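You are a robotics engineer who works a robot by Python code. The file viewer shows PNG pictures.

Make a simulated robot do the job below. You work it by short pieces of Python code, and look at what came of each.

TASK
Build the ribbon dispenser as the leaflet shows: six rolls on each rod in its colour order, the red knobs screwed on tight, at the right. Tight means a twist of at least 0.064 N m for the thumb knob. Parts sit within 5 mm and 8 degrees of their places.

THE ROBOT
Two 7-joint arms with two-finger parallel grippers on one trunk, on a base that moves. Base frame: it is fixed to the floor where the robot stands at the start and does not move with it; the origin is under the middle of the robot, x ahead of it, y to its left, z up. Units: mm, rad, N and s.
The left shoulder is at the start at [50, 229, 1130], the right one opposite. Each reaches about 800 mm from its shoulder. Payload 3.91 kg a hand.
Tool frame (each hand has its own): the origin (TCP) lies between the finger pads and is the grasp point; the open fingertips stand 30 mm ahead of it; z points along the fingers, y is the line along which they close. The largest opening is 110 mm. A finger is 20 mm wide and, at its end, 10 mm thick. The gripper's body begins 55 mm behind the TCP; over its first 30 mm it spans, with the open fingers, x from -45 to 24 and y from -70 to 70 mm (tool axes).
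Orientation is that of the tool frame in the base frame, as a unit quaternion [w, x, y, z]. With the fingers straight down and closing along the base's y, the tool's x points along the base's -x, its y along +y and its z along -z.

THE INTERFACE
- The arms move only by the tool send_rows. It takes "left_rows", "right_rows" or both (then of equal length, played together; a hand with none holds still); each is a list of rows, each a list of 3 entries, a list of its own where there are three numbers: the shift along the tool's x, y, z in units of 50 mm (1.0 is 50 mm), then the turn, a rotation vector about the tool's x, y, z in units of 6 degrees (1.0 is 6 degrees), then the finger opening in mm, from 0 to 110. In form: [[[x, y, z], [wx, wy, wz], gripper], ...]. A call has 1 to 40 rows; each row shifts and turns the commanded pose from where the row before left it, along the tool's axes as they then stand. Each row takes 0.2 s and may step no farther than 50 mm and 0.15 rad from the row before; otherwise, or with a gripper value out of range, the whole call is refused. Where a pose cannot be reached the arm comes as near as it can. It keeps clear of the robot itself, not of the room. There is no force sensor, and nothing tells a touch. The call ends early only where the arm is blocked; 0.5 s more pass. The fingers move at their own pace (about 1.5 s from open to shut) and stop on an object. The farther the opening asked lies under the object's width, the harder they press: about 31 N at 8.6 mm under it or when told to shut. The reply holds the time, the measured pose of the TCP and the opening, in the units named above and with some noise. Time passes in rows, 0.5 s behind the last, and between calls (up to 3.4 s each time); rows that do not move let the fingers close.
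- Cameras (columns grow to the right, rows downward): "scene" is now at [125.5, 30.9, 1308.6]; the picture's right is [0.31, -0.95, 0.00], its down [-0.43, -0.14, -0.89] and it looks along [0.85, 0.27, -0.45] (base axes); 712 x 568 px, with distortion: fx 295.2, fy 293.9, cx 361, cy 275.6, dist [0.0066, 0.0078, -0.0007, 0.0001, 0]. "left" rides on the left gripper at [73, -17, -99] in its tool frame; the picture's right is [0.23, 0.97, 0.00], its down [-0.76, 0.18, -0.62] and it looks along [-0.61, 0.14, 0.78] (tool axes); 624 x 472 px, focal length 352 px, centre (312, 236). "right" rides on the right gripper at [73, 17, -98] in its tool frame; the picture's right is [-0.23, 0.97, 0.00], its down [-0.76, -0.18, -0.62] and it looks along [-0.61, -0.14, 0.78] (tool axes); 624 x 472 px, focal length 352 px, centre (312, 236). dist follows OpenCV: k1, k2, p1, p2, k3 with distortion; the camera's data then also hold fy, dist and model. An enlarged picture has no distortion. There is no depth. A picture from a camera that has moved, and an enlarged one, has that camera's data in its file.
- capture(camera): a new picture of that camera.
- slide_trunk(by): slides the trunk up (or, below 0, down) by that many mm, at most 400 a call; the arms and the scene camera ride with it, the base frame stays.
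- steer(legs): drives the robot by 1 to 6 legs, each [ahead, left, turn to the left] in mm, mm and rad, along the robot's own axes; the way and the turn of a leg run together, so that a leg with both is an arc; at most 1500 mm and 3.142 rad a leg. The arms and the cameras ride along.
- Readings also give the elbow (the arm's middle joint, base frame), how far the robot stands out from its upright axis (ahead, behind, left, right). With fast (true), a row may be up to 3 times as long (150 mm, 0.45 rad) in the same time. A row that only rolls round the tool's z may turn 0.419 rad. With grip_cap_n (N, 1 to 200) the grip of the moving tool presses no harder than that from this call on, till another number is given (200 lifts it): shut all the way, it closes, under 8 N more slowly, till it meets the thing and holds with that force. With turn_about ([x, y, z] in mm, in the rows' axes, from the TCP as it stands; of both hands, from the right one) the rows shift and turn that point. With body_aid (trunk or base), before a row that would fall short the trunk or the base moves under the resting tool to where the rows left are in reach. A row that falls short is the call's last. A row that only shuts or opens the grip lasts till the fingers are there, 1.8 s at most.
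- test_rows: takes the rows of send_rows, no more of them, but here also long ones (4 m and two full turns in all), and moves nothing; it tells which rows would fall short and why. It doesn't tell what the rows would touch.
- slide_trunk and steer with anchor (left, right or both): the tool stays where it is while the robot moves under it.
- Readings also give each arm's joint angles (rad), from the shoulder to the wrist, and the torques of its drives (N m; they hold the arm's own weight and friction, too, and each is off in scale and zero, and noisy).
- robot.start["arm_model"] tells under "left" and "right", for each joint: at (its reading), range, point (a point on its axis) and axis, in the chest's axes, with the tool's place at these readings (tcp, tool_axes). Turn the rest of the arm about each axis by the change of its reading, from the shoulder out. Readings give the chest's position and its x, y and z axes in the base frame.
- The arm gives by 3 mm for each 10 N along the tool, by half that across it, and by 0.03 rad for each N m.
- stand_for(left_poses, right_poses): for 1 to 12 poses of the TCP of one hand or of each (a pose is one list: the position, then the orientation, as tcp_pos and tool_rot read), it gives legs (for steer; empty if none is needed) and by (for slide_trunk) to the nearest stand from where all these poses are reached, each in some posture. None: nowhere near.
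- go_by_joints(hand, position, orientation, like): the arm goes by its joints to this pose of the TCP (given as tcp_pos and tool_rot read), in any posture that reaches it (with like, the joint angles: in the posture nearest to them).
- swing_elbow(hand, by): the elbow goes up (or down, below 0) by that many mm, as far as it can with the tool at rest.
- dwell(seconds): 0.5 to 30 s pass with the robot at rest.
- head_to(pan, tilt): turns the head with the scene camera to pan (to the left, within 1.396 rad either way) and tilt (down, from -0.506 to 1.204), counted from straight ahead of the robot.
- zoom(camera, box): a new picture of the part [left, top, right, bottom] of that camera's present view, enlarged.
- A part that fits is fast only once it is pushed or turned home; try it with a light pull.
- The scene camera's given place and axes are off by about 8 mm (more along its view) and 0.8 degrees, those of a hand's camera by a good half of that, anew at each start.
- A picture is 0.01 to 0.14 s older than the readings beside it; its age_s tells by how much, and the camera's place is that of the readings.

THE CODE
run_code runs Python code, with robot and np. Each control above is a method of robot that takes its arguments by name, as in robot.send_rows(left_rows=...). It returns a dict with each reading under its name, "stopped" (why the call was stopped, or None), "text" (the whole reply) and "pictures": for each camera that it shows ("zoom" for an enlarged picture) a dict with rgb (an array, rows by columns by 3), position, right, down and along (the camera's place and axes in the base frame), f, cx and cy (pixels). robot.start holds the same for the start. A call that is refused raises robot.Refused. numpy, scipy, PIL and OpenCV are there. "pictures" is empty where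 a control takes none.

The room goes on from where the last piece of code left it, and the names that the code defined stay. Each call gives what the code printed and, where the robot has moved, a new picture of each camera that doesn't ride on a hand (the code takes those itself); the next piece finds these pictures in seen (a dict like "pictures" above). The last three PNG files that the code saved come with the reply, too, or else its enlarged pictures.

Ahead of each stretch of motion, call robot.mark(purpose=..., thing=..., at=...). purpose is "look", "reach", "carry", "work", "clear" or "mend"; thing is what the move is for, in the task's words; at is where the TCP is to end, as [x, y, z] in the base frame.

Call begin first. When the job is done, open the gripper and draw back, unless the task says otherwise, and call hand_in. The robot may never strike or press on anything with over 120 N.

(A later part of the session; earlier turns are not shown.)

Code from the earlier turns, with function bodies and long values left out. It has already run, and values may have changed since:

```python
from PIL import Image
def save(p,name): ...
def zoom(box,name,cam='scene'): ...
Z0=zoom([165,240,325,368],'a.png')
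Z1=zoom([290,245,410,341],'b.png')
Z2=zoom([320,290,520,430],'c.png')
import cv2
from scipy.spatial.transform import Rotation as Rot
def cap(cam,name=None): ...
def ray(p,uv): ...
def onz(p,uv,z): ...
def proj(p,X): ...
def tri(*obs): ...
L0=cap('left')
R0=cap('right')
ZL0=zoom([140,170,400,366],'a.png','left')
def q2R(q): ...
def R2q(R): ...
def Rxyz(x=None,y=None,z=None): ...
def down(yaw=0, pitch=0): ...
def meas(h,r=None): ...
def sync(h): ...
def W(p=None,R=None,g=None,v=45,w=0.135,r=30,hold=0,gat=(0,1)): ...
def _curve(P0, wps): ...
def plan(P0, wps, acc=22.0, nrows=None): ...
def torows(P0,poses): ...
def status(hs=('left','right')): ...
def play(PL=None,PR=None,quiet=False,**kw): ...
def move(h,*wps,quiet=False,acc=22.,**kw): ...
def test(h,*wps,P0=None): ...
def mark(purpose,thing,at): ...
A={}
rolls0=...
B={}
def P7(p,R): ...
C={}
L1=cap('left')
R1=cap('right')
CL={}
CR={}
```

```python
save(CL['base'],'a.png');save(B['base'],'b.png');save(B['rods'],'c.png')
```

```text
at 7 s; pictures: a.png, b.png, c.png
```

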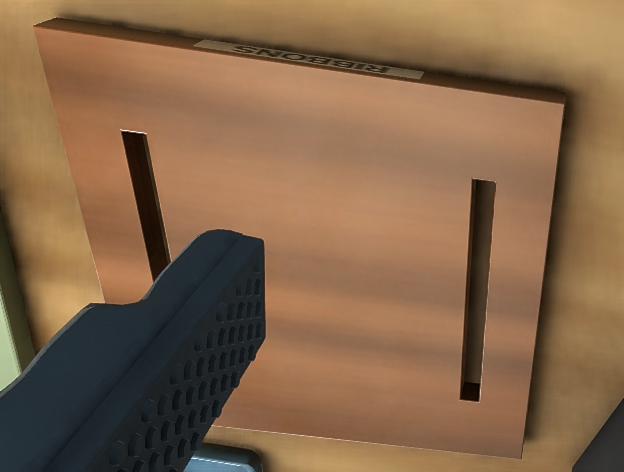

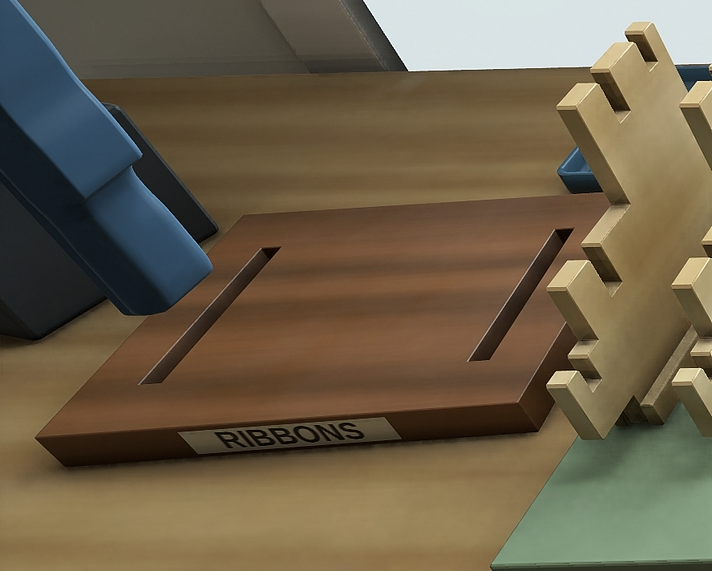

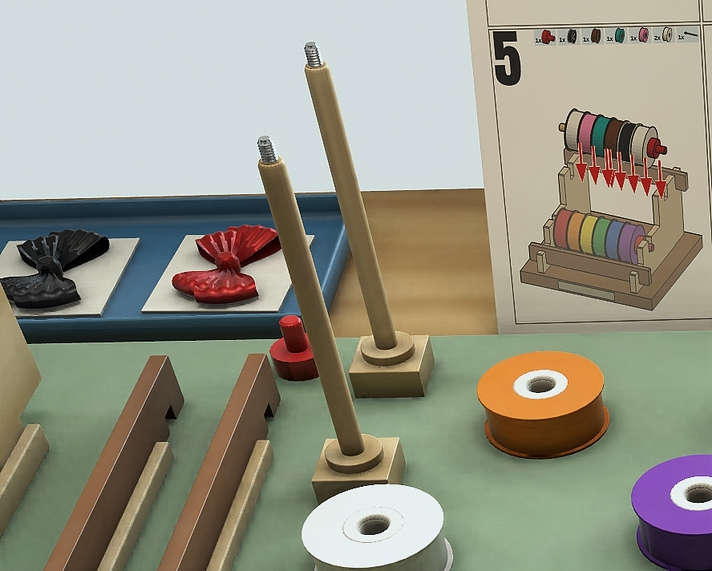

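```python
from scipy.optimize import least_squares
def tag(D,cam,stand):
    for p in D.values(): p['cam']=cam;p['stand']=stand
A['Z0']=Z0;A['Z1']=Z1;A['Z2']=Z2
tag(A,'scene',0);tag(B,'scene',0);tag(C,'scene',1);tag(CL,'left',1);tag(CR,'right',1)
AL={'full':L0,'z':ZL0};AR={'full':R0};tag(AL,'left',0);tag(AR,'right',0)
CAL={'scene':np.zeros(6),'left':np.zeros(6),'right':np.zeros(6),'odo':np.zeros(4)}
def corr(p,cal=None):
    cal=cal or CAL; c=cal[p['cam']]
    M=np.stack([p['right'],p['down'],p['along']],1).astype(float); U,_,V=np.linalg.svd(M); M=U@V
    pos=np.array(p['position'],float)+M@c[3:]; M=M@Rot.from_rotvec(np.radians(c[:3])).as_matrix()
    if p.get('stand',1)==0:
        o=cal['odo'];Q=Rot.from_euler('z',o[3],degrees=True).as_matrix();pos=Q@pos+o[:3];M=Q@M
    q=dict(p);q.update(position=pos,right=M[:,0],down=M[:,1],along=M[:,2]);return q
OBS=[]
def ob(p,**k):
    for n,uv in k.items(): OBS.append((p,n,np.array(uv,float)))
ob(C['base'],bNL=(19,460),bNR=(606,420),bFL=(194,123),bFR=(665,96),lsNL=(127,379),lsNR=(156,377),lsFL=(228,171),lsFR=(252,170),rsNL=(524,353),rsNR=(551,351),rsFL=(573,151),rsFR=(596,150))
ob(CL['base'],bNR=(34,26),bNL=(565,103),bFL=(522,458),lsNL=(496,182),lsNR=(472,179),lsFL=(479,402),lsFR=(460,400),rsNR=(121,130),rsNL=(147,133))
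ob(B['base'],bNL=(35,437),bNR=(519,402),bFL=(244,215),lsNL=(138,385),lsNR=(161,383),lsFL=(262,248),lsFR=(281,247),rsNL=(467,362),rsNR=(489,360),rsFL=(555,229),rsFR=(574,228))
ob(A['base'],bNL=(54,341),bNR=(476,393),bFL=(303,152),rsNL=(444,338),rsNR=(462,339),rsFL=(567,213),rsFR=(584,214),lsNL=(156,305))
ob(ZL0,bNR=(497,232),rsNR=(531,283),rsNL=(547,284),mat=(474,56))
ob(Z0,mat=(316,497));ob(B['base'],mat=(490,567))
for k,(n,uv) in rolls0.items(): ob(A[n],**{k:uv})
ob(B['r2'],brown=(196,128),pink=(474,121),purple=(106,249),blue=(301,245),teal=(489,224),red=(96,393),white2=(309,388),green=(521,383))
ob(B['rods'],orange=(540,385),white1=(373,524),top1=(265,139),top2=(310,45))
ob(C['r1'],orange=(241,93),brown=(497,95),purple=(477,243),blue=(671,243),white1=(141,278),yellow=(153,454),black=(335,432),red=(552,432))
ob(C['r2'],brown=(91,115),pink=(337,112),purple=(72,251),blue=(249,251),teal=(412,231),red=(141,423),white2=(340,422),green=(539,422))
ob(C['rods'],top1=(423,171),top2=(392,28));ob(Z1,top1=(406,156),top2=(461,74))
ob(CR['r1'],green=(101,165),white2=(277,123),red=(466,76),purple=(490,270),blue=(327,304),teal=(183,355),brown=(441,425))
ob(CR['r2'],red=(81,204),black=(273,157),yellow=(452,88),white1=(405,290),purple=(104,388))
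ob(CR['r3'],pink=(151,248),brown=(471,187),teal=(84,81))
ob(L0,black=(49,195));ob(R0,green=(319,283),white2=(376,272),red=(435,260))
ob(C['sides'],bFR=(98,148))
def ba(OBS,verbose=True,extra=None):
    names=sorted({o[1] for o in OBS})
    X0=[]
    for n in names:
        os_=[(corr(p),uv) for p,m,uv in OBS if m==n]
        P=np.array([o[0]['position'] for o in os_])
        X0.append(tri(*os_)[0] if np.ptp(P,axis=0).max()>100 else onz(*os_[0],866))
    pics={id(o[0]):o[0] for o in OBS}
    grp={k:[(names.index(o[1]),o[2]) for o in OBS if id(o[0])==k] for k in pics}
    def un(x): return {'scene':x[:6],'left':x[6:12],'right':x[12:18],'odo':x[18:22]},x[22:].reshape(-1,3)
    def res(x):
        cal,X=un(x);o=[]
        for k,p in pics.items():
            q=corr(p,cal); o.append((np.atleast_2d(proj(q,X[[g[0] for g in grp[k]]]))-np.array([g[1] for g in grp[k]])).ravel()/0.8)
        o+=[cal['scene']/[.5,.5,.5,4,4,7],cal['left']/[.3,.3,.3,2.5,2.5,4],cal['right']/[.3,.3,.3,2.5,2.5,4],cal['odo']/[2,2,1,.15]]
        if extra: o.append(extra(dict(zip(names,X))))
        return np.concatenate(o)
    s=least_squares(res,np.concatenate([CAL['scene'],CAL['left'],CAL['right'],CAL['odo'],np.ravel(X0)]),loss='soft_l1')
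    cal,X=un(s.x); sd=np.sqrt(np.diag(np.linalg.inv(s.jac.T@s.jac)))
    if verbose:
        print(cal);print('sd',sd[:22]);print('rms',np.sqrt(np.mean(s.fun**2)))
        for n,x,e in zip(names,X,sd[22:].reshape(-1,3)): print(n,x,e)
        for p,n,uv in OBS:
            e=proj(corr(p,cal),X[names.index(n)])-uv
            if np.abs(e).max()>2: print('bad',p['cam'],p['stand'],n,e)
    return cal,dict(zip(names,X))
RN=list(rolls0);BN=['bNL','bNR','bFL','bFR','lsNL','lsNR','lsFL','lsFR','rsNL','rsNR','rsFL','rsFR']
def ex(X):
    a=np.array([X[n][2] for n in RN]);b=np.array([X[n][2] for n in BN]);return np.concatenate([(a-a.mean())/.3,(b-b.mean())/.3])
cal,PT=ba(OBS,extra=ex)
```

```text
{'scene': array([-0.05, -0.38, -0.15,  4.59,  3.21,  6.12]), 'left': array([ 0.42,  0.02, -0.03,  0.33, -0.59,  4.24]), 'right': array([-0.31,  0.1 , -0.  , -0.91, -0.31, -9.61]), 'odo': array([ 0.55, -0.97, -0.53,  0.02])}
sd [0.09 0.07 0.05 1.73 1.31 0.94 0.24 0.19 0.13 1.92 1.81 1.7  0.19 0.16 0.1  1.89 1.75 1.16 0.7  0.77 0.43 0.03]
rms 0.5954307765944793
bFL [800.05 727.52 854.84] [1.55 2.23 2.05]
bFR [826.61 519.   854.9 ] [1.74 2.03 2.05]
bNL [612.5  703.29 854.9 ] [1.07 2.06 2.02]
bNR [638.97 494.89 854.55] [1.22 1.87 2.02]
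black [591.73 144.6  875.24] [1.3  1.8  1.92]
blue [682.89   0.09 875.2 ] [1.61 1.91 1.93]
brown [765.1   43.63 875.37] [1.79 1.92 1.95]
green [600.5  -77.35 875.27] [1.53 1.96 1.93]
lsFL [768.57 697.31 854.86] [1.45 2.13 2.05]
lsFR [769.61 687.35 854.91] [1.45 2.11 2.05]
lsNL [651.37 682.73 854.91] [1.15 2.04 2.02]
lsNR [652.78 672.28 855.  ] [1.16 2.03 2.03]
mat [529.66 450.84 855.41] [1.25 1.93 2.1 ]
orange [761.87 151.38 875.24] [1.75 1.88 1.95]
pink [771.12 -70.86 875.21] [1.93 2.01 1.95]
purple [680.01  74.1  875.33] [1.53 1.86 1.94]
red [594.67  70.75 875.18] [1.37 1.83 1.92]
rsFL [787.13 550.1  854.87] [1.6  2.03 2.05]
rsFR [788.18 540.27 854.94] [1.6  2.02 2.05]
rsNL [669.92 535.35 854.91] [1.25 1.91 2.03]
rsNR [671.12 525.26 855.19] [1.27 1.91 2.04]
teal [696.84 -72.63 875.24] [1.72 1.98 1.94]
top1 [ 714.45  224.98 1003.77] [1.6  1.83 1.86]
top2 [ 798.51  228.29 1004.26] [1.77 1.87 1.9 ]
white1 [658.06 203.68 875.29] [1.39 1.82 1.93]
white2 [597.76  -3.37 875.2 ] [1.45 1.88 1.93]
yellow [580.52 207.38 875.16] [1.24 1.79 1.91]
at 7 s; pictures: none, as the robot has not moved
```

```python
CAL.update(cal)
from PIL import ImageDraw
def draw(p,segs=(),pts=(),col=(255,0,0),im=None,raw=False,sc=1):
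    q=p if raw else corr(p)
    im=im or Image.fromarray(np.asarray(p['rgb']).astype(np.uint8)).resize((p['rgb'].shape[1]*sc,p['rgb'].shape[0]*sc),Image.LANCZOS)
    d=ImageDraw.Draw(im)
    for s in segs:
        u=(np.atleast_2d(proj(q,s))+.5)*sc-.5; d.line([tuple(x) for x in u],fill=col,width=1)
    for x in pts:
        u=(proj(q,x)+.5)*sc-.5; d.line([u[0]-4,u[1],u[0]+4,u[1]],fill=col);d.line([u[0],u[1]-4,u[0],u[1]+4],fill=col)
    return im
def fing(h,r=None):
    p,R,g=meas(h,r);o=[]
    for s in(-1,1):
        y=s*g/2
        o.append(p+R.apply([[-10,y,-30],[-10,y,30],[10,y,30],[10,y,-30]]))
        o.append(p+R.apply([[-10,y,30],[-10,y+10*s,30],[10,y+10*s,30],[10,y,30]]))
    return o
def zm_(cam,box):
    z=robot.zoom(camera=cam,box=[int(round(x)) for x in box])['pictures']['zoom'];z['cam']=cam;z['stand']=1;return z
def grid(ims,name,cols=2):
    w=max(i.size[0] for i in ims);h=max(i.size[1] for i in ims);rows=(len(ims)+cols-1)//cols
    o=Image.new('RGB',(w*cols,h*rows))
    for k,i in enumerate(ims): o.paste(i,((k%cols)*w,(k//cols)*h))
    o.save(name)
F={}
F['La']=zm_('left',[80,115,220,221]);F['Lb']=zm_('left',[400,180,540,286])
F['Ra']=zm_('right',[100,175,240,281]);F['Rb']=zm_('right',[410,115,550,221])
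F['SL']=zm_('scene',[0,125,100,205]);F['SR']=zm_('scene',[550,175,650,255])
grid([draw(F[k],fing('left')) for k in('La','Lb')]+[draw(F[k],fing('right')) for k in('Ra','Rb')],'a.png')
grid([draw(F['SL'],fing('left')),draw(F['SR'],fing('right'))],'b.png')
```

```text
at 7 s; pictures: a.png, b.png
```

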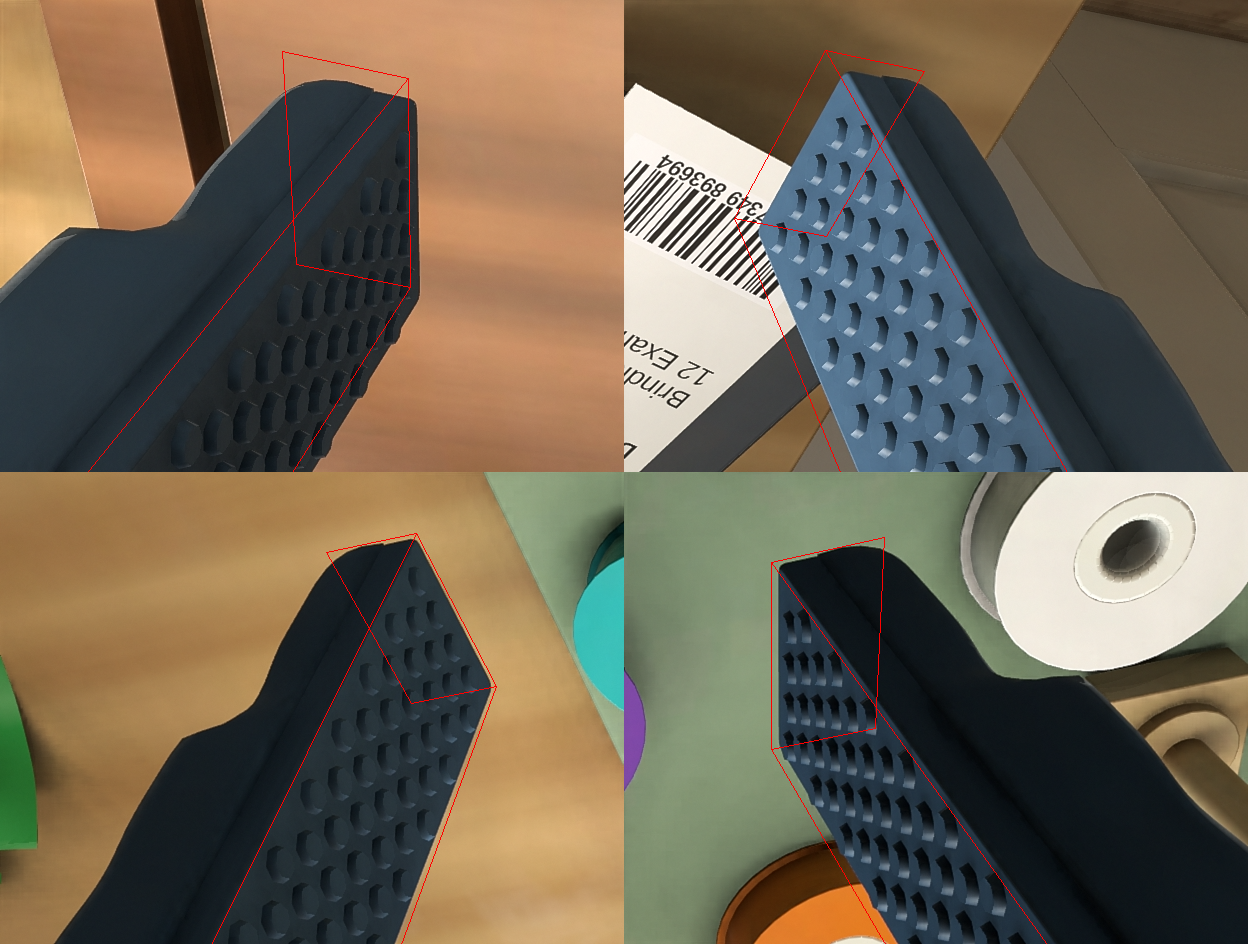

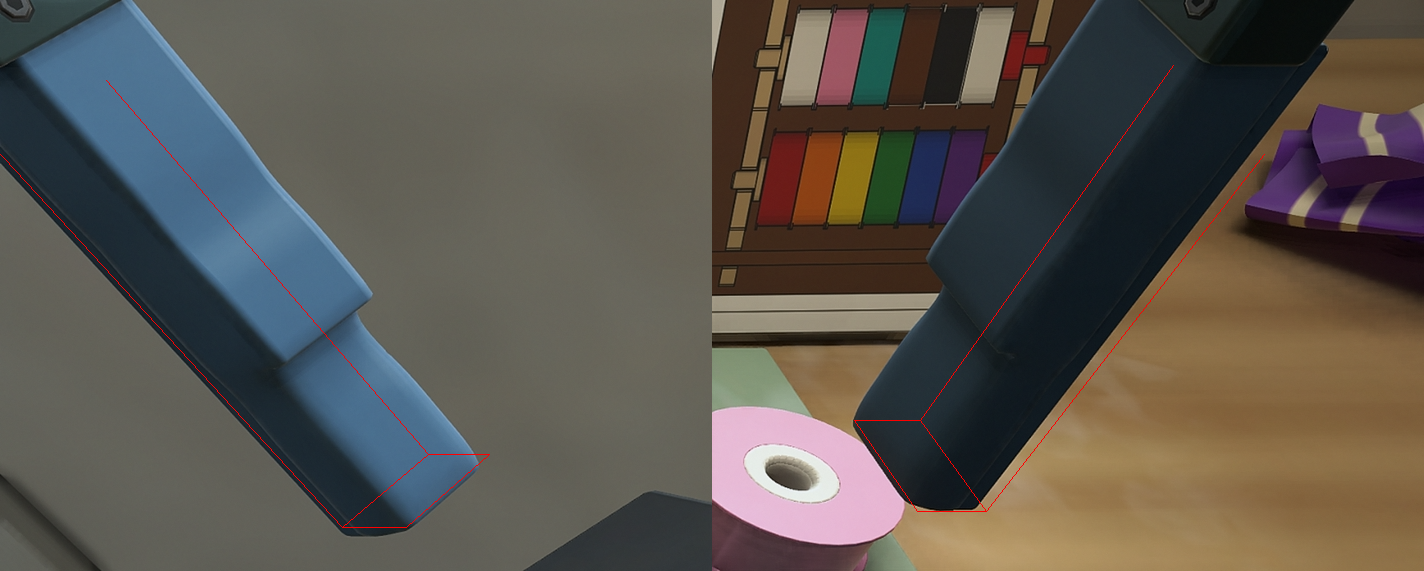

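```python
FIX=[]
def fixo(p,h,sx,sy,uv,sig,r=None):
    P,R,g=meas(h,r); FIX.append((p,P+R.apply([10*sx,sy*g/2,30]),np.array(uv,float),sig))
fixo(F['La'],'left',1,-1,(417,100),3);fixo(F['La'],'left',-1,-1,(420,298),3);fixo(F['Lb'],'left',1,1,(223,70),3);fixo(F['Lb'],'left',-1,1,(134,230),3)
fixo(F['Ra'],'right',1,-1,(417,66),3);fixo(F['Ra'],'right',-1,-1,(493,214),3);fixo(F['Rb'],'right',1,1,(154,92),3);fixo(F['Rb'],'right',-1,1,(155,274),3)
fixo(F['SL'],'left',1,-1,(345,535),5);fixo(F['SR'],'right',1,1,(265,510),5)
def ba(OBS,verbose=True,extra=None,pts=True):
    names=sorted({o[1] for o in OBS})
    X0=[]
    for n in names:
        os_=[(corr(p),uv) for p,m,uv in OBS if m==n]
        P=np.array([o[0]['position'] for o in os_])
        X0.append(tri(*os_)[0] if np.ptp(P,axis=0).max()>60 else onz(*os_[0],866))
    pics={id(o[0]):o[0] for o in OBS}
    grp={k:[(names.index(o[1]),o[2]) for o in OBS if id(o[0])==k] for k in pics}
    def un(x): return {'scene':x[:6],'left':x[6:12],'right':x[12:18],'odo':x[18:22]},x[22:].reshape(-1,3)
    def res(x):
        cal,X=un(x);o=[]
        for k,p in pics.items():
            q=corr(p,cal); o.append((np.atleast_2d(proj(q,X[[g[0] for g in grp[k]]]))-np.array([g[1] for g in grp[k]])).ravel()/0.8)
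        for p,Xf,uv,sg in FIX: o.append((proj(corr(p,cal),Xf)-uv)/sg)
        o+=[cal['scene']/[.5,.5,.5,4,4,7],cal['left']/[.3,.3,.3,2.5,2.5,4],cal['right']/[.3,.3,.3,2.5,2.5,4],cal['odo']/[2,2,1,.15]]
        if extra: o.append(extra(dict(zip(names,X))))
        return np.concatenate(o)
    s=least_squares(res,np.concatenate([CAL['scene'],CAL['left'],CAL['right'],CAL['odo'],np.ravel(X0)]),loss='soft_l1')
    cal,X=un(s.x); sd=np.sqrt(np.diag(np.linalg.inv(s.jac.T@s.jac)))
    if verbose:
        print(cal);print('sd',sd[:22]);print('rms',np.sqrt(np.mean(s.fun**2)))
        if pts:
            for n,x,e in zip(names,X,sd[22:].reshape(-1,3)): print(n,x,e)
        for p,n,uv in OBS:
            e=proj(corr(p,cal),X[names.index(n)])-uv
            if np.abs(e).max()>2: print('bad',p['cam'],p['stand'],n,e)
        print('fix',[(proj(corr(p,cal),Xf)-uv).round(1).tolist() for p,Xf,uv,sg in FIX])
    return cal,dict(zip(names,X))
cal,PT=ba(OBS,extra=ex);CAL.update(cal)
C['s1']=zm_('scene',[262,188,348,257]);C['s2']=zm_('scene',[262,248,348,317])
grid([Image.fromarray(C['s1']['rgb']),Image.fromarray(C['s2']['rgb'])],'a.png',1)
Image.fromarray(A['sides']['rgb']).resize((1424,1142),Image.LANCZOS).save('b.png')
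Image.fromarray(B['sides']['rgb']).resize((1424,1142),Image.LANCZOS).save('c.png')
```

```text
{'scene': array([-0.11, -0.36, -0.13,  4.93,  3.09,  6.21]), 'left': array([ 0.22,  0.15, -0.04, -1.38, -2.69,  5.33]), 'right': array([-0.23,  0.02, -0.01, -1.04, -0.28, -9.12]), 'odo': array([ 0.4 , -1.  , -0.37,  0.02])}
sd [0.06 0.04 0.02 0.55 0.53 0.31 0.12 0.13 0.08 0.46 0.52 0.45 0.14 0.13 0.07 0.47 0.49 0.45 0.49 0.45 0.34 0.03]
rms 0.6932285323093466
bFL [800.07 726.87 854.25] [0.87 0.87 0.71]
bFR [826.54 518.34 854.32] [0.98 0.73 0.72]
bNL [612.49 702.65 854.48] [0.49 0.6  0.67]
bNR [639.36 494.7  853.69] [0.6  0.59 0.7 ]
black [591.57 144.01 874.79] [0.59 0.48 0.72]
blue [682.56  -0.57 874.77] [0.77 0.56 0.74]
brown [764.69  42.93 874.9 ] [0.95 0.56 0.75]
green [600.17 -78.01 874.86] [0.68 0.62 0.76]
lsFL [768.56 696.66 854.28] [0.77 0.74 0.7 ]
lsFR [769.6  686.7  854.33] [0.74 0.72 0.7 ]
lsNL [651.39 682.15 854.41] [0.54 0.67 0.68]
lsNR [652.8  671.72 854.51] [0.54 0.66 0.7 ]
mat [529.12 449.84 855.51] [0.75 0.72 0.98]
orange [761.57 150.69 874.77] [0.96 0.54 0.75]
pink [770.66 -71.54 874.75] [1.03 0.68 0.76]
purple [679.72  73.44 874.88] [0.73 0.51 0.73]
red [594.43  70.13 874.77] [0.59 0.47 0.72]
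rsFL [787.11 549.46 854.27] [0.87 0.73 0.71]
rsFR [788.15 539.63 854.35] [0.88 0.71 0.71]
rsNL [670.13 535.02 854.22] [0.59 0.58 0.66]
rsNR [671.37 524.97 854.45] [0.59 0.6  0.66]
teal [696.47 -73.27 874.81] [0.83 0.66 0.76]
top1 [ 714.48  224.34 1003.25] [1.04 0.54 0.73]
top2 [ 798.55  227.6  1003.65] [1.15 0.56 0.73]
white1 [657.9  203.02 874.81] [0.69 0.53 0.73]
white2 [597.48  -4.01 874.79] [0.64 0.53 0.75]
yellow [580.42 206.78 874.69] [0.57 0.51 0.73]
bad left 0 bNR [0.35 2.06]
bad right 0 red [0.85 2.16]
fix [[1.9, -6.2], [0.6, 4.4], [-2.2, -4.0], [-6.5, 3.6], [2.1, -3.8], [5.6, 2.0], [-1.1, -1.8], [-2.0, 4.4], [-7.7, -9.0], [6.4, -0.1]]
at 7 s; pictures: a.png, b.png, c.png
```

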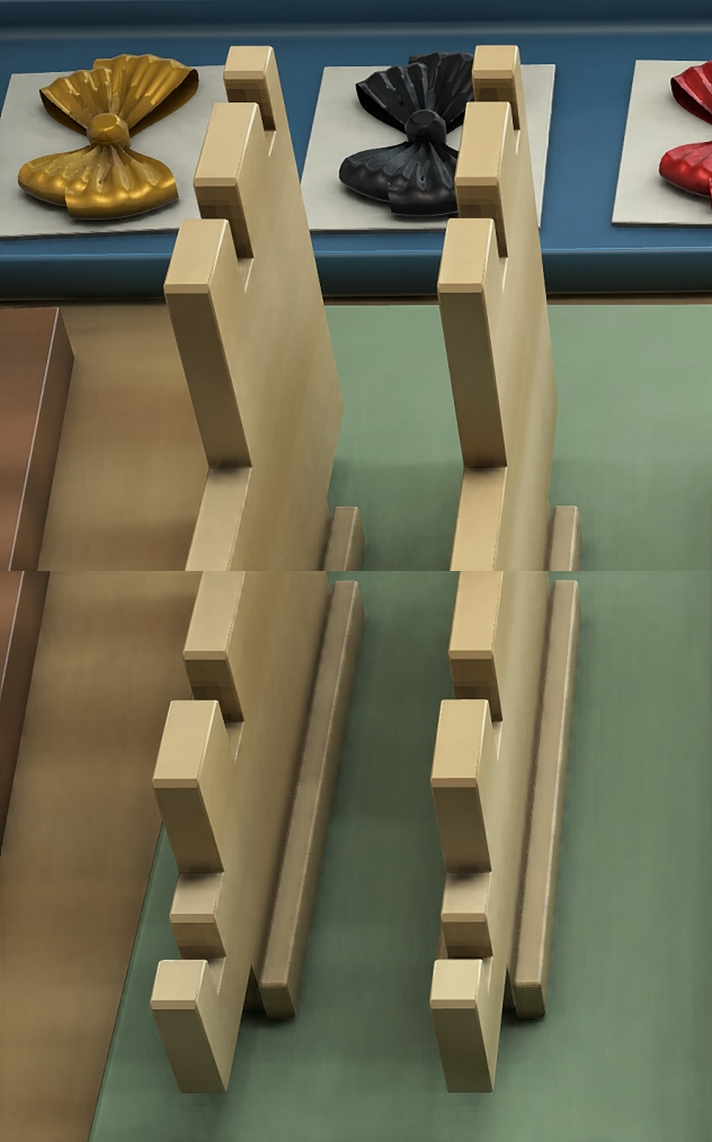

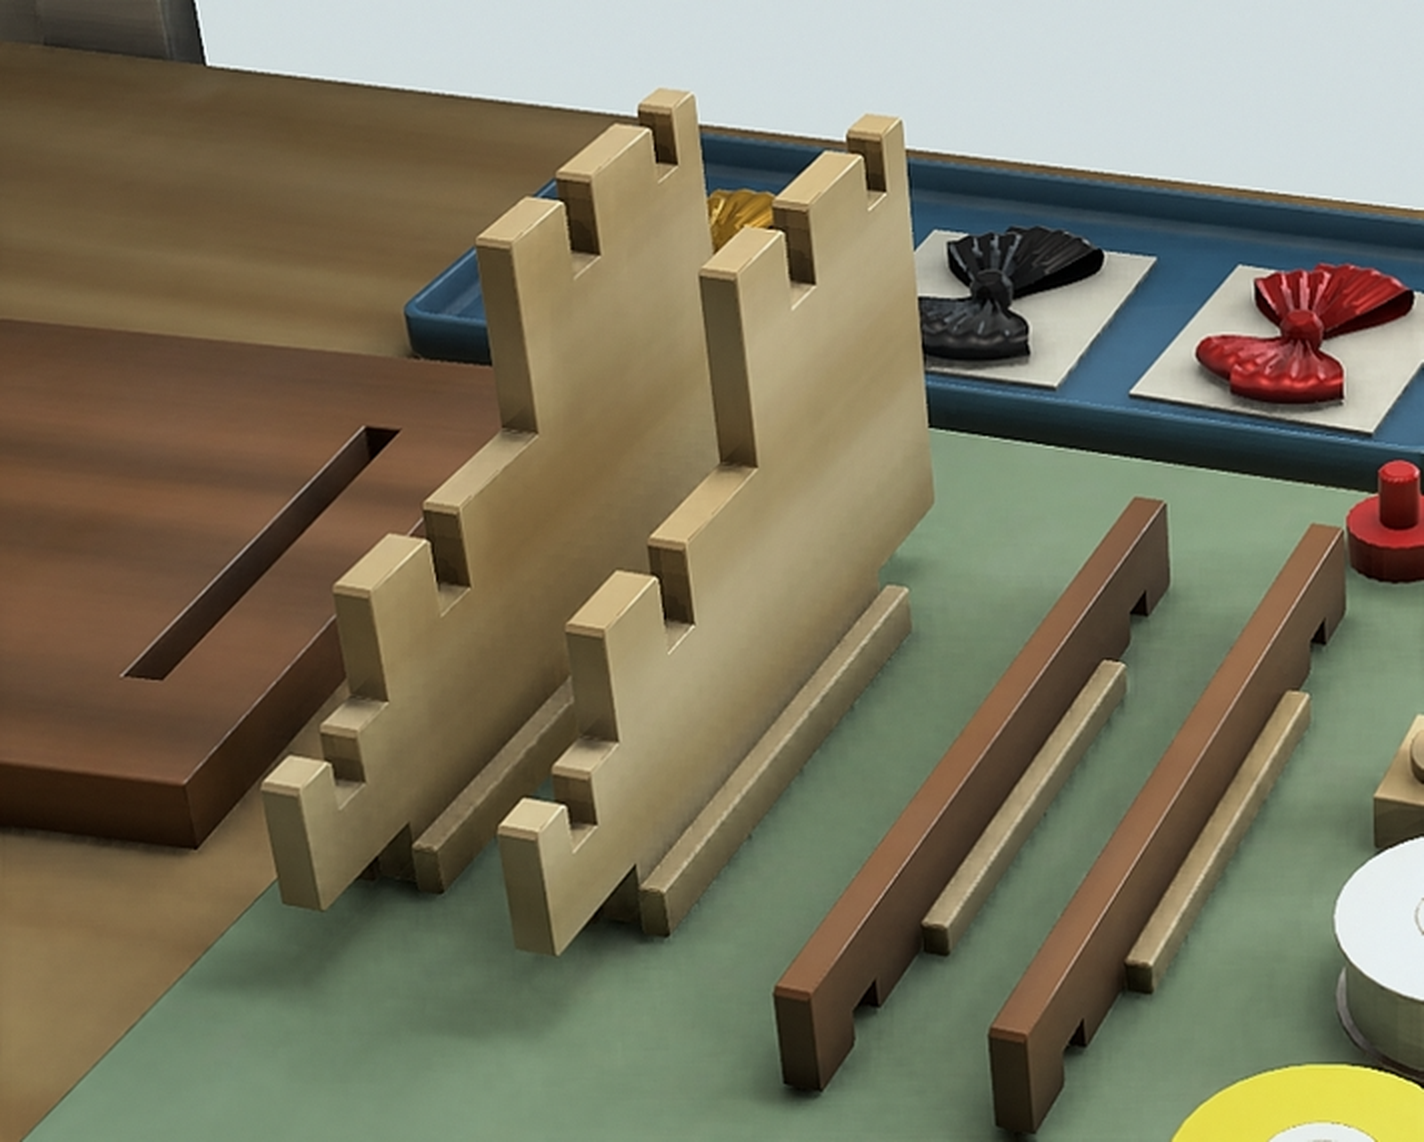

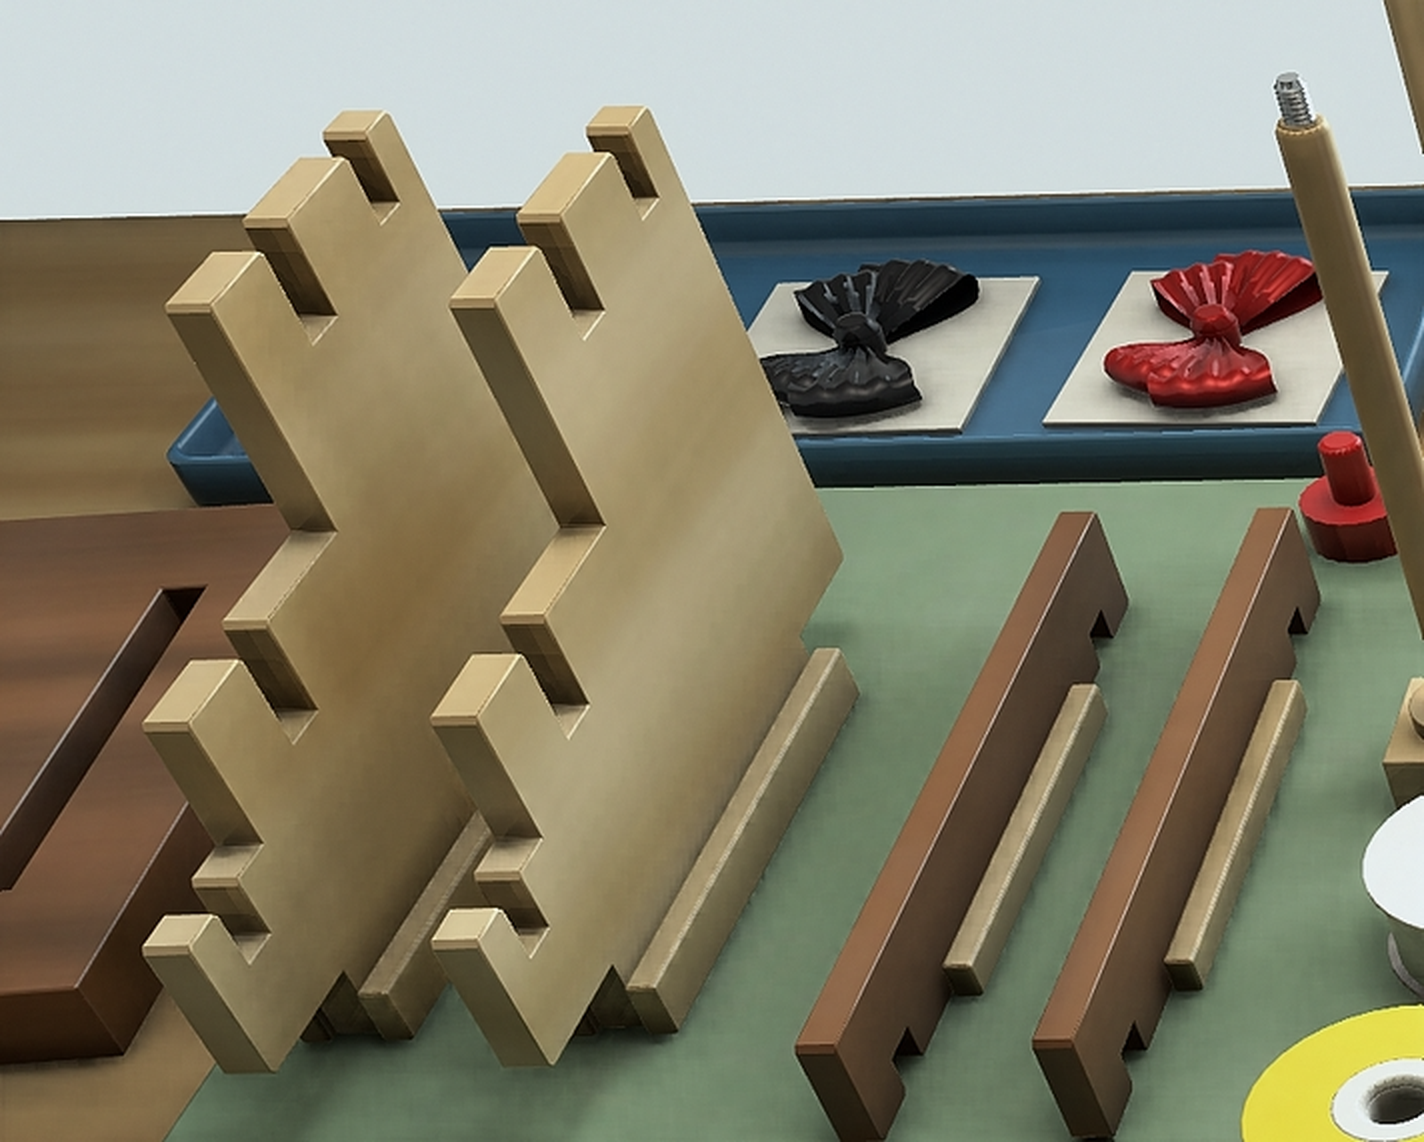

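```python
h2=lambda uv:((uv[0]+.5)/2-.5,(uv[1]+.5)/2-.5)
def T(*o): return tri(*[(corr(p),uv) for p,uv in o])
SP={2:dict(fb=[(554,1066),(556,955),('s2',494,521)],ft=[(484,950),(537,838),('s2',479,437)],i1=[(543,838),(617,742),('s2',491,301)],i2=[(605,525),(756,467),('s1',507,467)],tf=[(495,308),(737,279),('s1',484,293)],rt=[(648,107),(901,118),('s1',518,46)]),
1:dict(fb=[(275,1072),(322,910),('s2',228,521)],ft=[(195,956),(299,794),('s2',197,437)],i1=[(262,843),(388,702),('s2',223,301)],i2=[(335,531),(538,432),('s1',251,467)],tf=[(210,314),(514,248),('s1',211,293)],rt=[(386,111),(691,92),('s1',273,46)])}
SX={}
for k in SP:
    SX[k]={}
    for n,(b,a,c) in SP[k].items():
        X,e=T((B['sides'],h2(b)),(A['sides'],h2(a)),(C[c[0]],c[1:])); SX[k][n]=X; print(k,n,X,e)
def rect(p,O,U,V,ur,vr,sc=6,step=10,name=None):
    # view of plane O+u*U+v*V; v upward
    us=np.arange(ur[0],ur[1],1/sc);vs=np.arange(vr[1],vr[0],-1/sc)
    X=np.array(O)[None,None]+us[None,:,None]*np.array(U)+vs[:,None,None]*np.array(V)
    uv=proj(corr(p),X.reshape(-1,3)).reshape(len(vs),len(us),2).astype(np.float32)
    im=Image.fromarray(cv2.remap(np.asarray(p['rgb']).astype(np.uint8),uv[...,0],uv[...,1],cv2.INTER_CUBIC))
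    if step:
        d=ImageDraw.Draw(im)
        for u in np.arange(np.ceil(ur[0]/step)*step,ur[1],step):
            for v in np.arange(np.ceil(vr[0]/step)*step,vr[1],step):
                x=(u-ur[0])*sc;y=(vr[1]-v)*sc; d.line([x-2,y,x+2,y],fill=(255,0,0));d.line([x,y-2,x,y+2],fill=(255,0,0))
            d.text(((u-ur[0])*sc-6,0),'%d'%u,fill=(255,255,0))
        for v in np.arange(np.ceil(vr[0]/step)*step,vr[1],step): d.text((0,(vr[1]-v)*sc-5),'%d'%v,fill=(255,255,0))
    if name: im.save(name)
    return im
X=np.array(list(SX[2].values())); c=np.linalg.lstsq(np.c_[np.ones(6),X[:,0],X[:,2]],X[:,1],rcond=None)[0]; print(c*[1,1000,1000])
X1=np.array(list(SX[1].values())); c1=np.linalg.lstsq(np.c_[np.ones(6),X1[:,0],X1[:,2]],X1[:,1],rcond=None)[0]; print(c1*[1,1000,1000])
U=np.array([1,c[1],0]);U/=np.linalg.norm(U)
rect(B['sides'],SX[2]['fb'],U,[0,c[2],1],(-10,190),(-22,130),7,name='a.png')
```

```text
2 fb [593.39 371.15 871.91] [0.4, 0.4, 0.2]
2 ft [593.11 371.15 899.72] [0.6, 0.7, 0.1]
2 i1 [625.   372.72 900.91] [0.4, 0.4, 0.2]
2 i2 [690.58 375.   927.44] [0.3, 0.3, 0.2]
2 tf [690.49 374.94 972.22] [0.3, 0.4, 0.1]
2 rt [772.04 378.19 972.81] [0.3, 0.3, 0.1]
1 fb [591.26 423.02 872.1 ] [0.3, 0.3, 0.0]
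1 ft [591.77 423.86 899.16] [0.5, 0.6, 0.2]
1 i1 [623.14 424.85 900.9 ] [0.1, 0.1, 0.1]
1 i2 [688.93 427.28 927.34] [0.2, 0.4, 0.2]
1 tf [688.59 426.9  972.17] [0.6, 0.5, 0.0]
1 rt [769.15 429.94 973.37] [0.3, 0.4, 0.2]
[349.04  39.67  -1.51]
[400.86  35.39   1.95]
at 7 s; pictures: a.png
```

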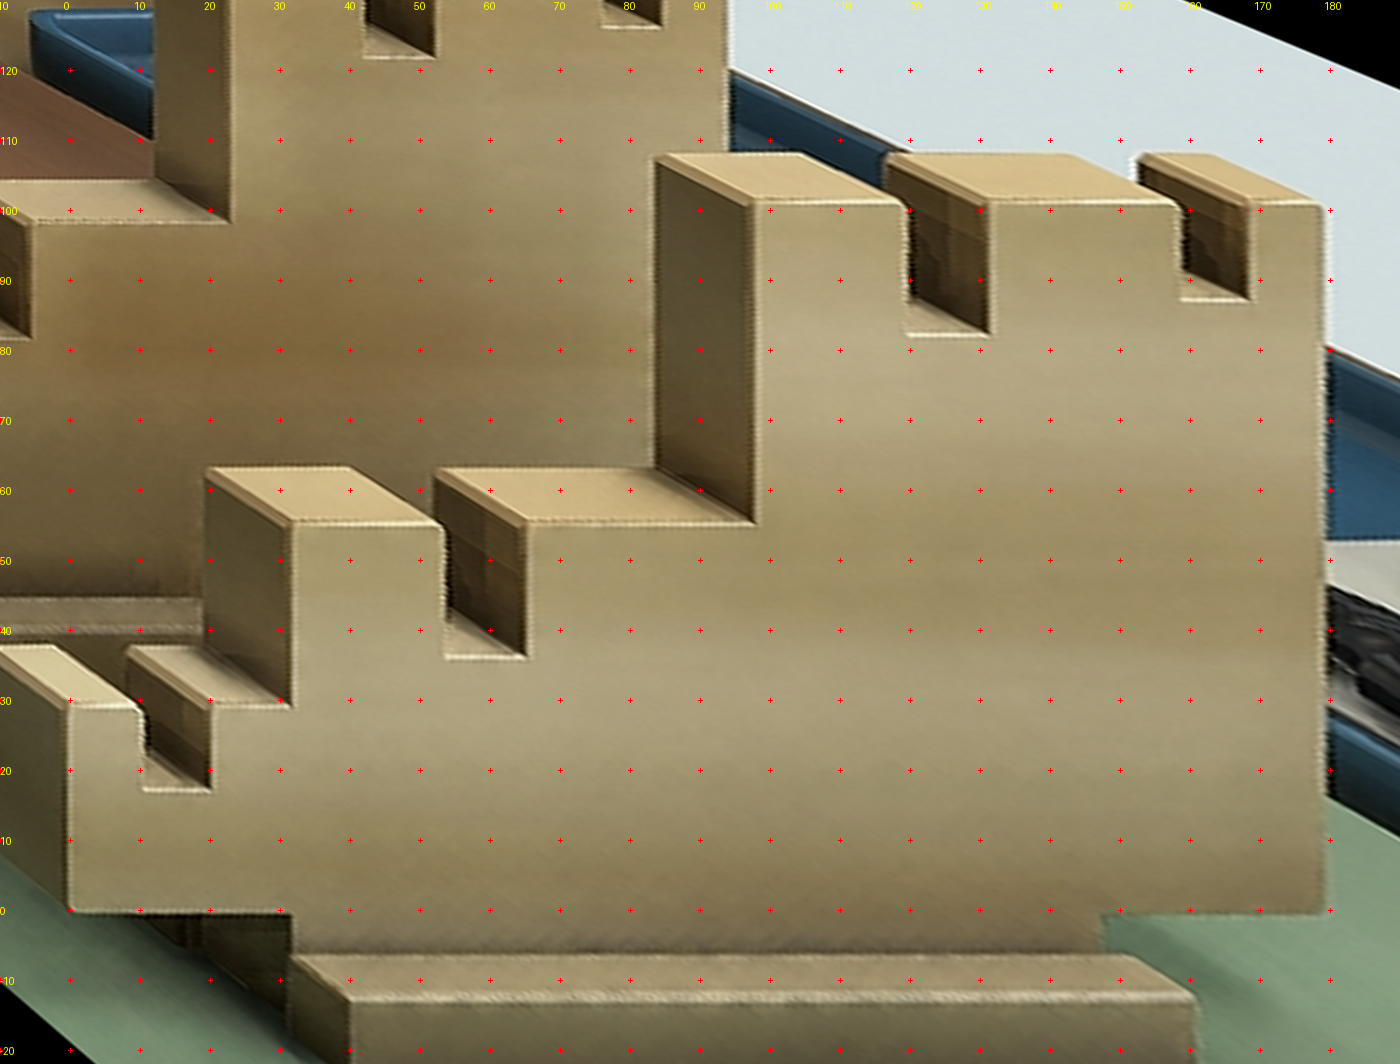

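```python
BP={1:dict(nr=[(835,1050),(811,995),(471,513)],nl=[(797,1050),(775,990),(451,513)],fr=[(1091,512),(1166,503),(473,182)],fl=[(1061,513),(1137,498),(458,182)]),
2:dict(nr=[(1070,1044),(1027,1037),(587,513)],nl=[(1033,1044),(990,1032),(567,513)],fr=[(1289,508),(1343,529),(566,182)],fl=[(1258,509),(1312,524),(551,182)])}
BX={}
for k in BP:
    BX[k]={}
    for n,(b,a,c_) in BP[k].items():
        X,e=T((B['sides'],h2(b)),(A['sides'],h2(a)),(C['sides'],c_)); BX[k][n]=X; print(k,n,X,e)
U=BX[1]['fr']-BX[1]['nr'];print(np.linalg.norm(U));U[2]=0;U/=np.linalg.norm(U);print(U)
i1=rect(A['sides'],BX[1]['nr'],U,[0,0,1],(-10,200),(-40,10),6)
for uv in [(439,293),(484,293)]: print(onz(corr(C['s1']),uv,972.2))
for uv in [(431,437),(479,437)]: print(onz(corr(C['s2']),uv,899.7))
print('table',T((C['base'],(616,447)),(B['base'],(539,430)),(A['base'],(482,424))))
print('rail foot',T((C['s2'],(545,447)),(B['sides'],h2((677,1032))),(A['sides'],h2((668,935)))))
print('bar foot',T((C['sides'],(471,546)),(A['sides'],h2((821,1090)))))
i2=rect(C['base'],PT['bNR'],[1,0,0],[0,1,0],(-40,200),(-15,245),3,step=0)
i1.save('a.png')
```

```text
1 nr [590.25 313.65 878.67] [0.3, 0.6, 0.3]
1 nl [590.29 321.13 878.25] [0.3, 0.3, 0.3]
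1 fr [778.78 321.34 878.55] [0.4, 0.5, 0.3]
1 fl [778.82 328.49 878.37] [0.1, 0.3, 0.3]
2 nr [592.24 270.12 878.32] [0.1, 0.6, 0.5]
2 nl [592.4  277.54 877.78] [0.3, 0.3, 0.5]
2 fr [780.38 277.25 878.64] [0.2, 0.3, 0.4]
2 fl [779.93 284.42 878.77] [0.2, 0.3, 0.4]
188.68386046766295
[1.   0.04 0.  ]
[690.03 383.49 972.2 ]
[690.32 374.94 972.2 ]
[592.7  380.01 899.7 ]
[593.02 371.06 899.7 ]
table (array([639.3 , 494.93, 837.01]), [0.4, 0.4, 0.0])
rail foot (array([623.03, 365.8 , 856.09]), [0.3, 0.2, 0.3])
bar foot (array([590.29, 313.87, 856.06]), [0.3, 0.3])
at 7 s; pictures: a.png
```

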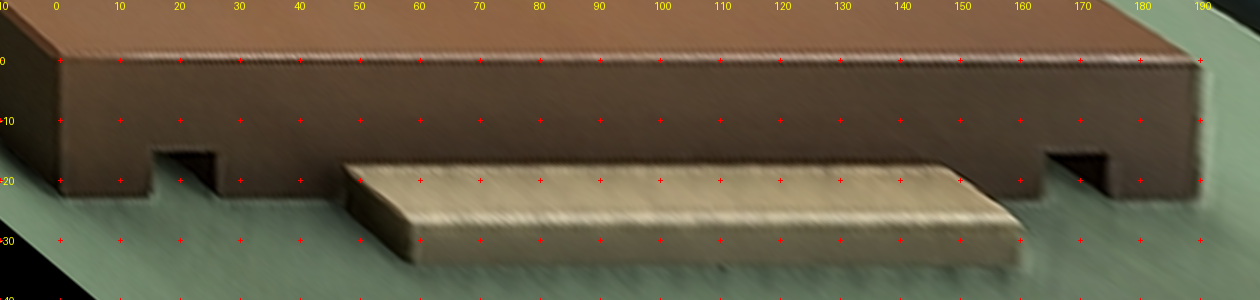

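```python
from scipy.ndimage import map_coordinates, gaussian_filter
class Pose:
    def __init__(s,p,R): s.p=np.array(p,float);s.R=R
    def __call__(s,X): return s.p+s.R.apply(np.array(X,float))
    def __mul__(s,o): return Pose(s(o.p),s.R*o.R)
    def inv(s): return Pose(-s.R.inv().apply(s.p),s.R.inv())
    def add(s,x): return Pose(s.p+s.R.apply(x[:3]),s.R*Rot.from_rotvec(np.radians(x[3:6])))
    def __repr__(s): return 'P%s rpy%s'%(s.p.round(2),s.R.as_euler('xyz',degrees=True).round(2))
Rz=lambda a:Rot.from_euler('z',a,degrees=True)
def prism(prof,t,cross=True):
    E=[];n=len(prof)
    for i in range(n):
        a,b=prof[i],prof[(i+1)%n]
        for y in(-t/2,t/2): E.append(([a[0],y,a[1]],[b[0],y,b[1]]))
        E.append(([a[0],-t/2,a[1]],[a[0],t/2,a[1]]))
    return np.array(E,float)
def bx(x0,x1,y0,y1,z0,z1): return (np.array([x0,y0,z0],float),np.array([x1,y1,z1],float))
# panel: origin at the middle of the tab's root, x to the rear, z up
pp=[(0,0),(0,29.3),(10.5,29.3),(10.5,17.3),(20.2,17.3),(20.2,29.3),(31.7,29.3),(31.7,55.3),(53.4,55.3),(53.4,36.3),(65.2,36.3),(65.2,55.3),(97.8,55.3),(97.8,101.2),(119.4,101.2),(119.4,82.2),(131.4,82.2),(131.4,101.2),(158.8,101.2),(158.8,87.2),(168.5,87.2),(168.5,101.2),(179,101.2),(179,0),(147.4,0),(147.4,-16),(31.6,-16),(31.6,0)]
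pp=[(u-89.5,v) for u,v in pp];TP=8.9
PANEL=dict(E=prism(pp,TP),B=[bx(a-89.5,b-89.5,-TP/2,TP/2,c,d) for a,b,c,d in[(0,179,0,17.3),(0,10.5,0,29.3),(20.2,179,0,29.3),(31.7,179,0,36.3),(31.7,53.4,0,55.3),(65.2,179,0,55.3),(97.8,179,0,82.2),(97.8,119.4,0,101.2),(131.4,179,0,87.2),(131.4,158.8,0,101.2),(168.5,179,0,101.2),(31.6,147.4,-16,1)]])
TB=7.7
bp=[(-95,0),(-95,23.4),(95,23.4),(95,0),(79.4,0),(79.4,8),(69,8),(69,0),(-69,0),(-69,8),(-79.4,8),(-79.4,0)]
BAR=dict(E=prism(bp,TB),B=[bx(a,b,-TB/2,TB/2,c,d) for a,b,c,d in[(-95,95,8,23.4),(-95,-79.4,0,9),(-69,69,0,9),(79.4,95,0,9)]])
def rectE(x0,x1,y0,y1,z): 
    c=[[x0,y0,z],[x1,y0,z],[x1,y1,z],[x0,y1,z]];return [(c[i],c[(i+1)%4]) for i in range(4)]
def mkbase(a=94.5,b=105,s=74.1,l=59,w=5.0):
    return dict(E=np.array(rectE(-a,a,-b,b,0)+rectE(-l,l,s-w,s+w,0)+rectE(-l,l,-s-w,-s+w,0),float),B=[bx(-a,a,-s+w,s-w,-17,0),bx(-a,a,s+w,b,-17,0),bx(-a,a,-b,-s-w,-17,0),bx(-a,-l,-b,b,-17,0),bx(l,a,-b,b,-17,0)])
BASE=mkbase()
def hand(h,r=None):
    p,R,g=meas(h,r);B_=[bx(-47,26,-75,75,-200,-53)]
    for s in(-1,1):
        for t,z1 in((12,31),(19,8)): ys=sorted([s*(g/2-1),s*(g/2+t)]);B_.append(bx(-11.5,11.5,*ys,-55,z1))
    B_.append(bx(20,100,-45,45,-130,-100))
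    return (Pose(p,R),dict(B=B_))
def hidden(X,o,occ,eps=0.25):
    H=np.zeros(len(X),bool)
    for P,M in occ:
        Pi=P.inv();x=Pi(X);d=Pi(o)-x;d=np.where(np.abs(d)<1e-9,1e-9,d)
        for lo,hi in M['B']:
            if np.all(Pi(o)>lo-8) and np.all(Pi(o)<hi+8): continue
            t0=(lo+eps-x)/d;t1=(hi-eps-x)/d;a=np.minimum(t0,t1).max(1);b=np.maximum(t0,t1).min(1)
            H|=(b>np.maximum(a,0))&(a<1)
    return H
def samples(E,step=2.,m=1.2):
    X=[];D=[]
    for a,b in E:
        L=np.linalg.norm(b-a)
        if L<2*m+.5: continue
        for s in np.linspace(m,L-m,max(2,int(L/step))): X.append(a+(b-a)*s/L);D.append((b-a)/L)
    return np.array(X),np.array(D)
def findedge(p,uv,nrm,k,thr=2.0):
    if '_g' not in p: p['_g']=gaussian_filter(np.sqrt(np.asarray(p['rgb'],np.float32)*255),(.8,.8,0))
    ts=np.arange(-k-1,k+1.01,.5);tg=np.stack([-nrm[:,1],nrm[:,0]],1)
    Q=uv[:,None,None,:]+ts[None,:,None,None]*nrm[:,None,None,:]+np.array([-1.5,0,1.5])[None,None,:,None]*tg[:,None,None,:]
    I=np.stack([map_coordinates(p['_g'][...,c],[Q[...,1],Q[...,0]],order=1,mode='nearest').mean(2) for c in range(3)],-1)
    G=np.linalg.norm(I[:,2:]-I[:,:-2],axis=-1);t=ts[1:-1]
    Gw=G*np.exp(-.5*(t/(k*.9))**2);i=np.clip(Gw.argmax(1),1,len(t)-2);a=np.arange(len(uv))
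    g0,g1,g2=G[a,i-1],G[a,i],G[a,i+1];off=np.clip(.5*(g0-g2)/np.minimum(g0-2*g1+g2,-1e-6),-1,1)*.5
    ok=(g1>thr)&(g1>=g0)&(g1>=g2)
    return uv+(t[i]+off)[:,None]*nrm,ok,g1
def vis(p,P,M,occ):
    q=corr(p);X,D=M['S'](P,q) if 'S' in M else samples(M['E'])
    Xw=P(X);front=(Xw-q['position'])@q['along']>20;X,D,Xw=X[front],D[front],Xw[front]
    uv=np.atleast_2d(proj(q,Xw));t=np.atleast_2d(proj(q,P(X+D*.5)))-uv;tl=np.linalg.norm(t,axis=1);t/=tl[:,None]+1e-9
    h,w=p['rgb'].shape[:2]
    k=(uv[:,0]>6)&(uv[:,0]<w-6)&(uv[:,1]>6)&(uv[:,1]<h-6)&~hidden(Xw,q['position'],[(P,M)]+list(occ)+list(p.get('occ',[])))
    return q,X[k],uv[k],np.stack([-t[k,1],t[k,0]],1)
def fit(pics,P,M,occ=(),sig=(3,3,3,2,2,2),ks=(7,4,2.5,2),quiet=False):
    x=np.zeros(6);sig=np.array(sig,float)
    for k in ks:
        Dt=[]
        for p in pics:
            q,X,uv,n=vis(p,P.add(x),M,occ)
            if len(X)<3: continue
            m,ok,g=findedge(p,uv,n,k)
            if ok.sum()>2: Dt.append((q,X[ok],m[ok],n[ok],np.clip(g[ok]/8,.3,1)))
        def res(x):
            Q=P.add(x);return np.concatenate([w*((np.atleast_2d(proj(q,Q(X)))-m)*n).sum(1) for q,X,m,n,w in Dt]+[x/sig*2])
        def rho(z):
            r=np.vstack([np.log1p(z),1/(1+z),-1/(1+z)**2]);r[0,-6:]=z[-6:];r[1,-6:]=1;r[2,-6:]=0;return r
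        s=least_squares(res,x,loss=rho,f_scale=max(.7,k/4),x_scale=np.minimum(sig,1));x=s.x
    if not quiet: print('fit dx',x,'n',[len(d[1]) for d in Dt],'med',np.median(np.abs(s.fun)).round(2),P.add(x))
    return P.add(x)
def over(p,items,occ=(),sc=1,crop=None):
    im=draw(p,sc=sc);d=ImageDraw.Draw(im)
    for (P,M),col in zip(items,[(255,0,0),(0,255,255),(255,255,0),(0,255,0),(255,0,255)]*5):
        q,X,uv,n=vis(p,P,M,list(occ)+[i for i in items if i[0] is not P])
        for u in (uv+.5)*sc-.5: d.point([tuple(np.round(u))],fill=col) if sc==1 else d.ellipse([u[0]-.8,u[1]-.8,u[0]+.8,u[1]+.8],fill=col)
    return im
cb=np.mean([PT[n] for n in BN[:4]],0)
for p in(CL['base'],): p['occ']=[hand('left')]
Pb=fit([C['base'],CL['base']],Pose(cb,Rz(7.3)),BASE,sig=(3,3,.5,.05,.05,2))
Pp={}
for k in(1,2): Pp[k]=Pose(SX[k]['fb']+Rz(2.25).apply([89.5,TP/2,0]),Rz(2.25))
for k in(1,2): Pp[k]=fit([C['sides'],C['s1'],C['s2'],A['sides'],B['sides']],Pp[k],PANEL,occ=[(Pp[3-k],PANEL),(Pp[k],dict(B=[bx(-60,60,-12,12,-17,-6)]))],ks=(3,2,2))
Pr={}
for k in(1,2): Pr[k]=fit([C['sides'],A['sides'],B['sides']],Pose([*np.mean(list(BX[k].values()),0)[:2],856],Rz(2.25)),BAR,ks=(3,2,2),sig=(3,3,1,1,.05,2))
grid([over(C['base'],[(Pb,BASE)]),over(CL['base'],[(Pb,BASE)]),over(C['sides'],[(Pp[1],PANEL),(Pp[2],PANEL),(Pr[1],BAR),(Pr[2],BAR)]),over(A['sides'],[(Pp[1],PANEL),(Pp[2],PANEL),(Pr[1],BAR),(Pr[2],BAR)])],'a.png')
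```

```text
fit dx [-0.2  -0.07  0.61  0.05 -0.04 -0.22] n [559, 321] med 0.25 P[719.42 610.55 854.79] rpy[ 0.05 -0.04  7.08]
fit dx [ 0.48  0.47 -0.67  0.04 -0.17 -0.11] n [396, 220, 165, 334, 342] med 0.26 P[680.97 431.48 871.43] rpy[ 0.04 -0.17  2.14]
fit dx [ 0.32  0.24 -0.47  0.02 -0.14 -0.09] n [389, 209, 166, 358, 365] med 0.3 P[682.95 379.37 871.43] rpy[ 0.02 -0.14  2.16]
fit dx [ 0.89  0.35 -0.82  0.6   0.01 -0.02] n [306, 200, 288] med 0.35 P[685.4  321.54 855.18] rpy[0.6  0.01 2.23]
fit dx [ 1.05  0.25 -0.81  0.82  0.   -0.02] n [278, 194, 240] med 0.35 P[687.28 277.62 855.19] rpy[0.82 0.   2.23]
at 7 s; pictures: a.png
```

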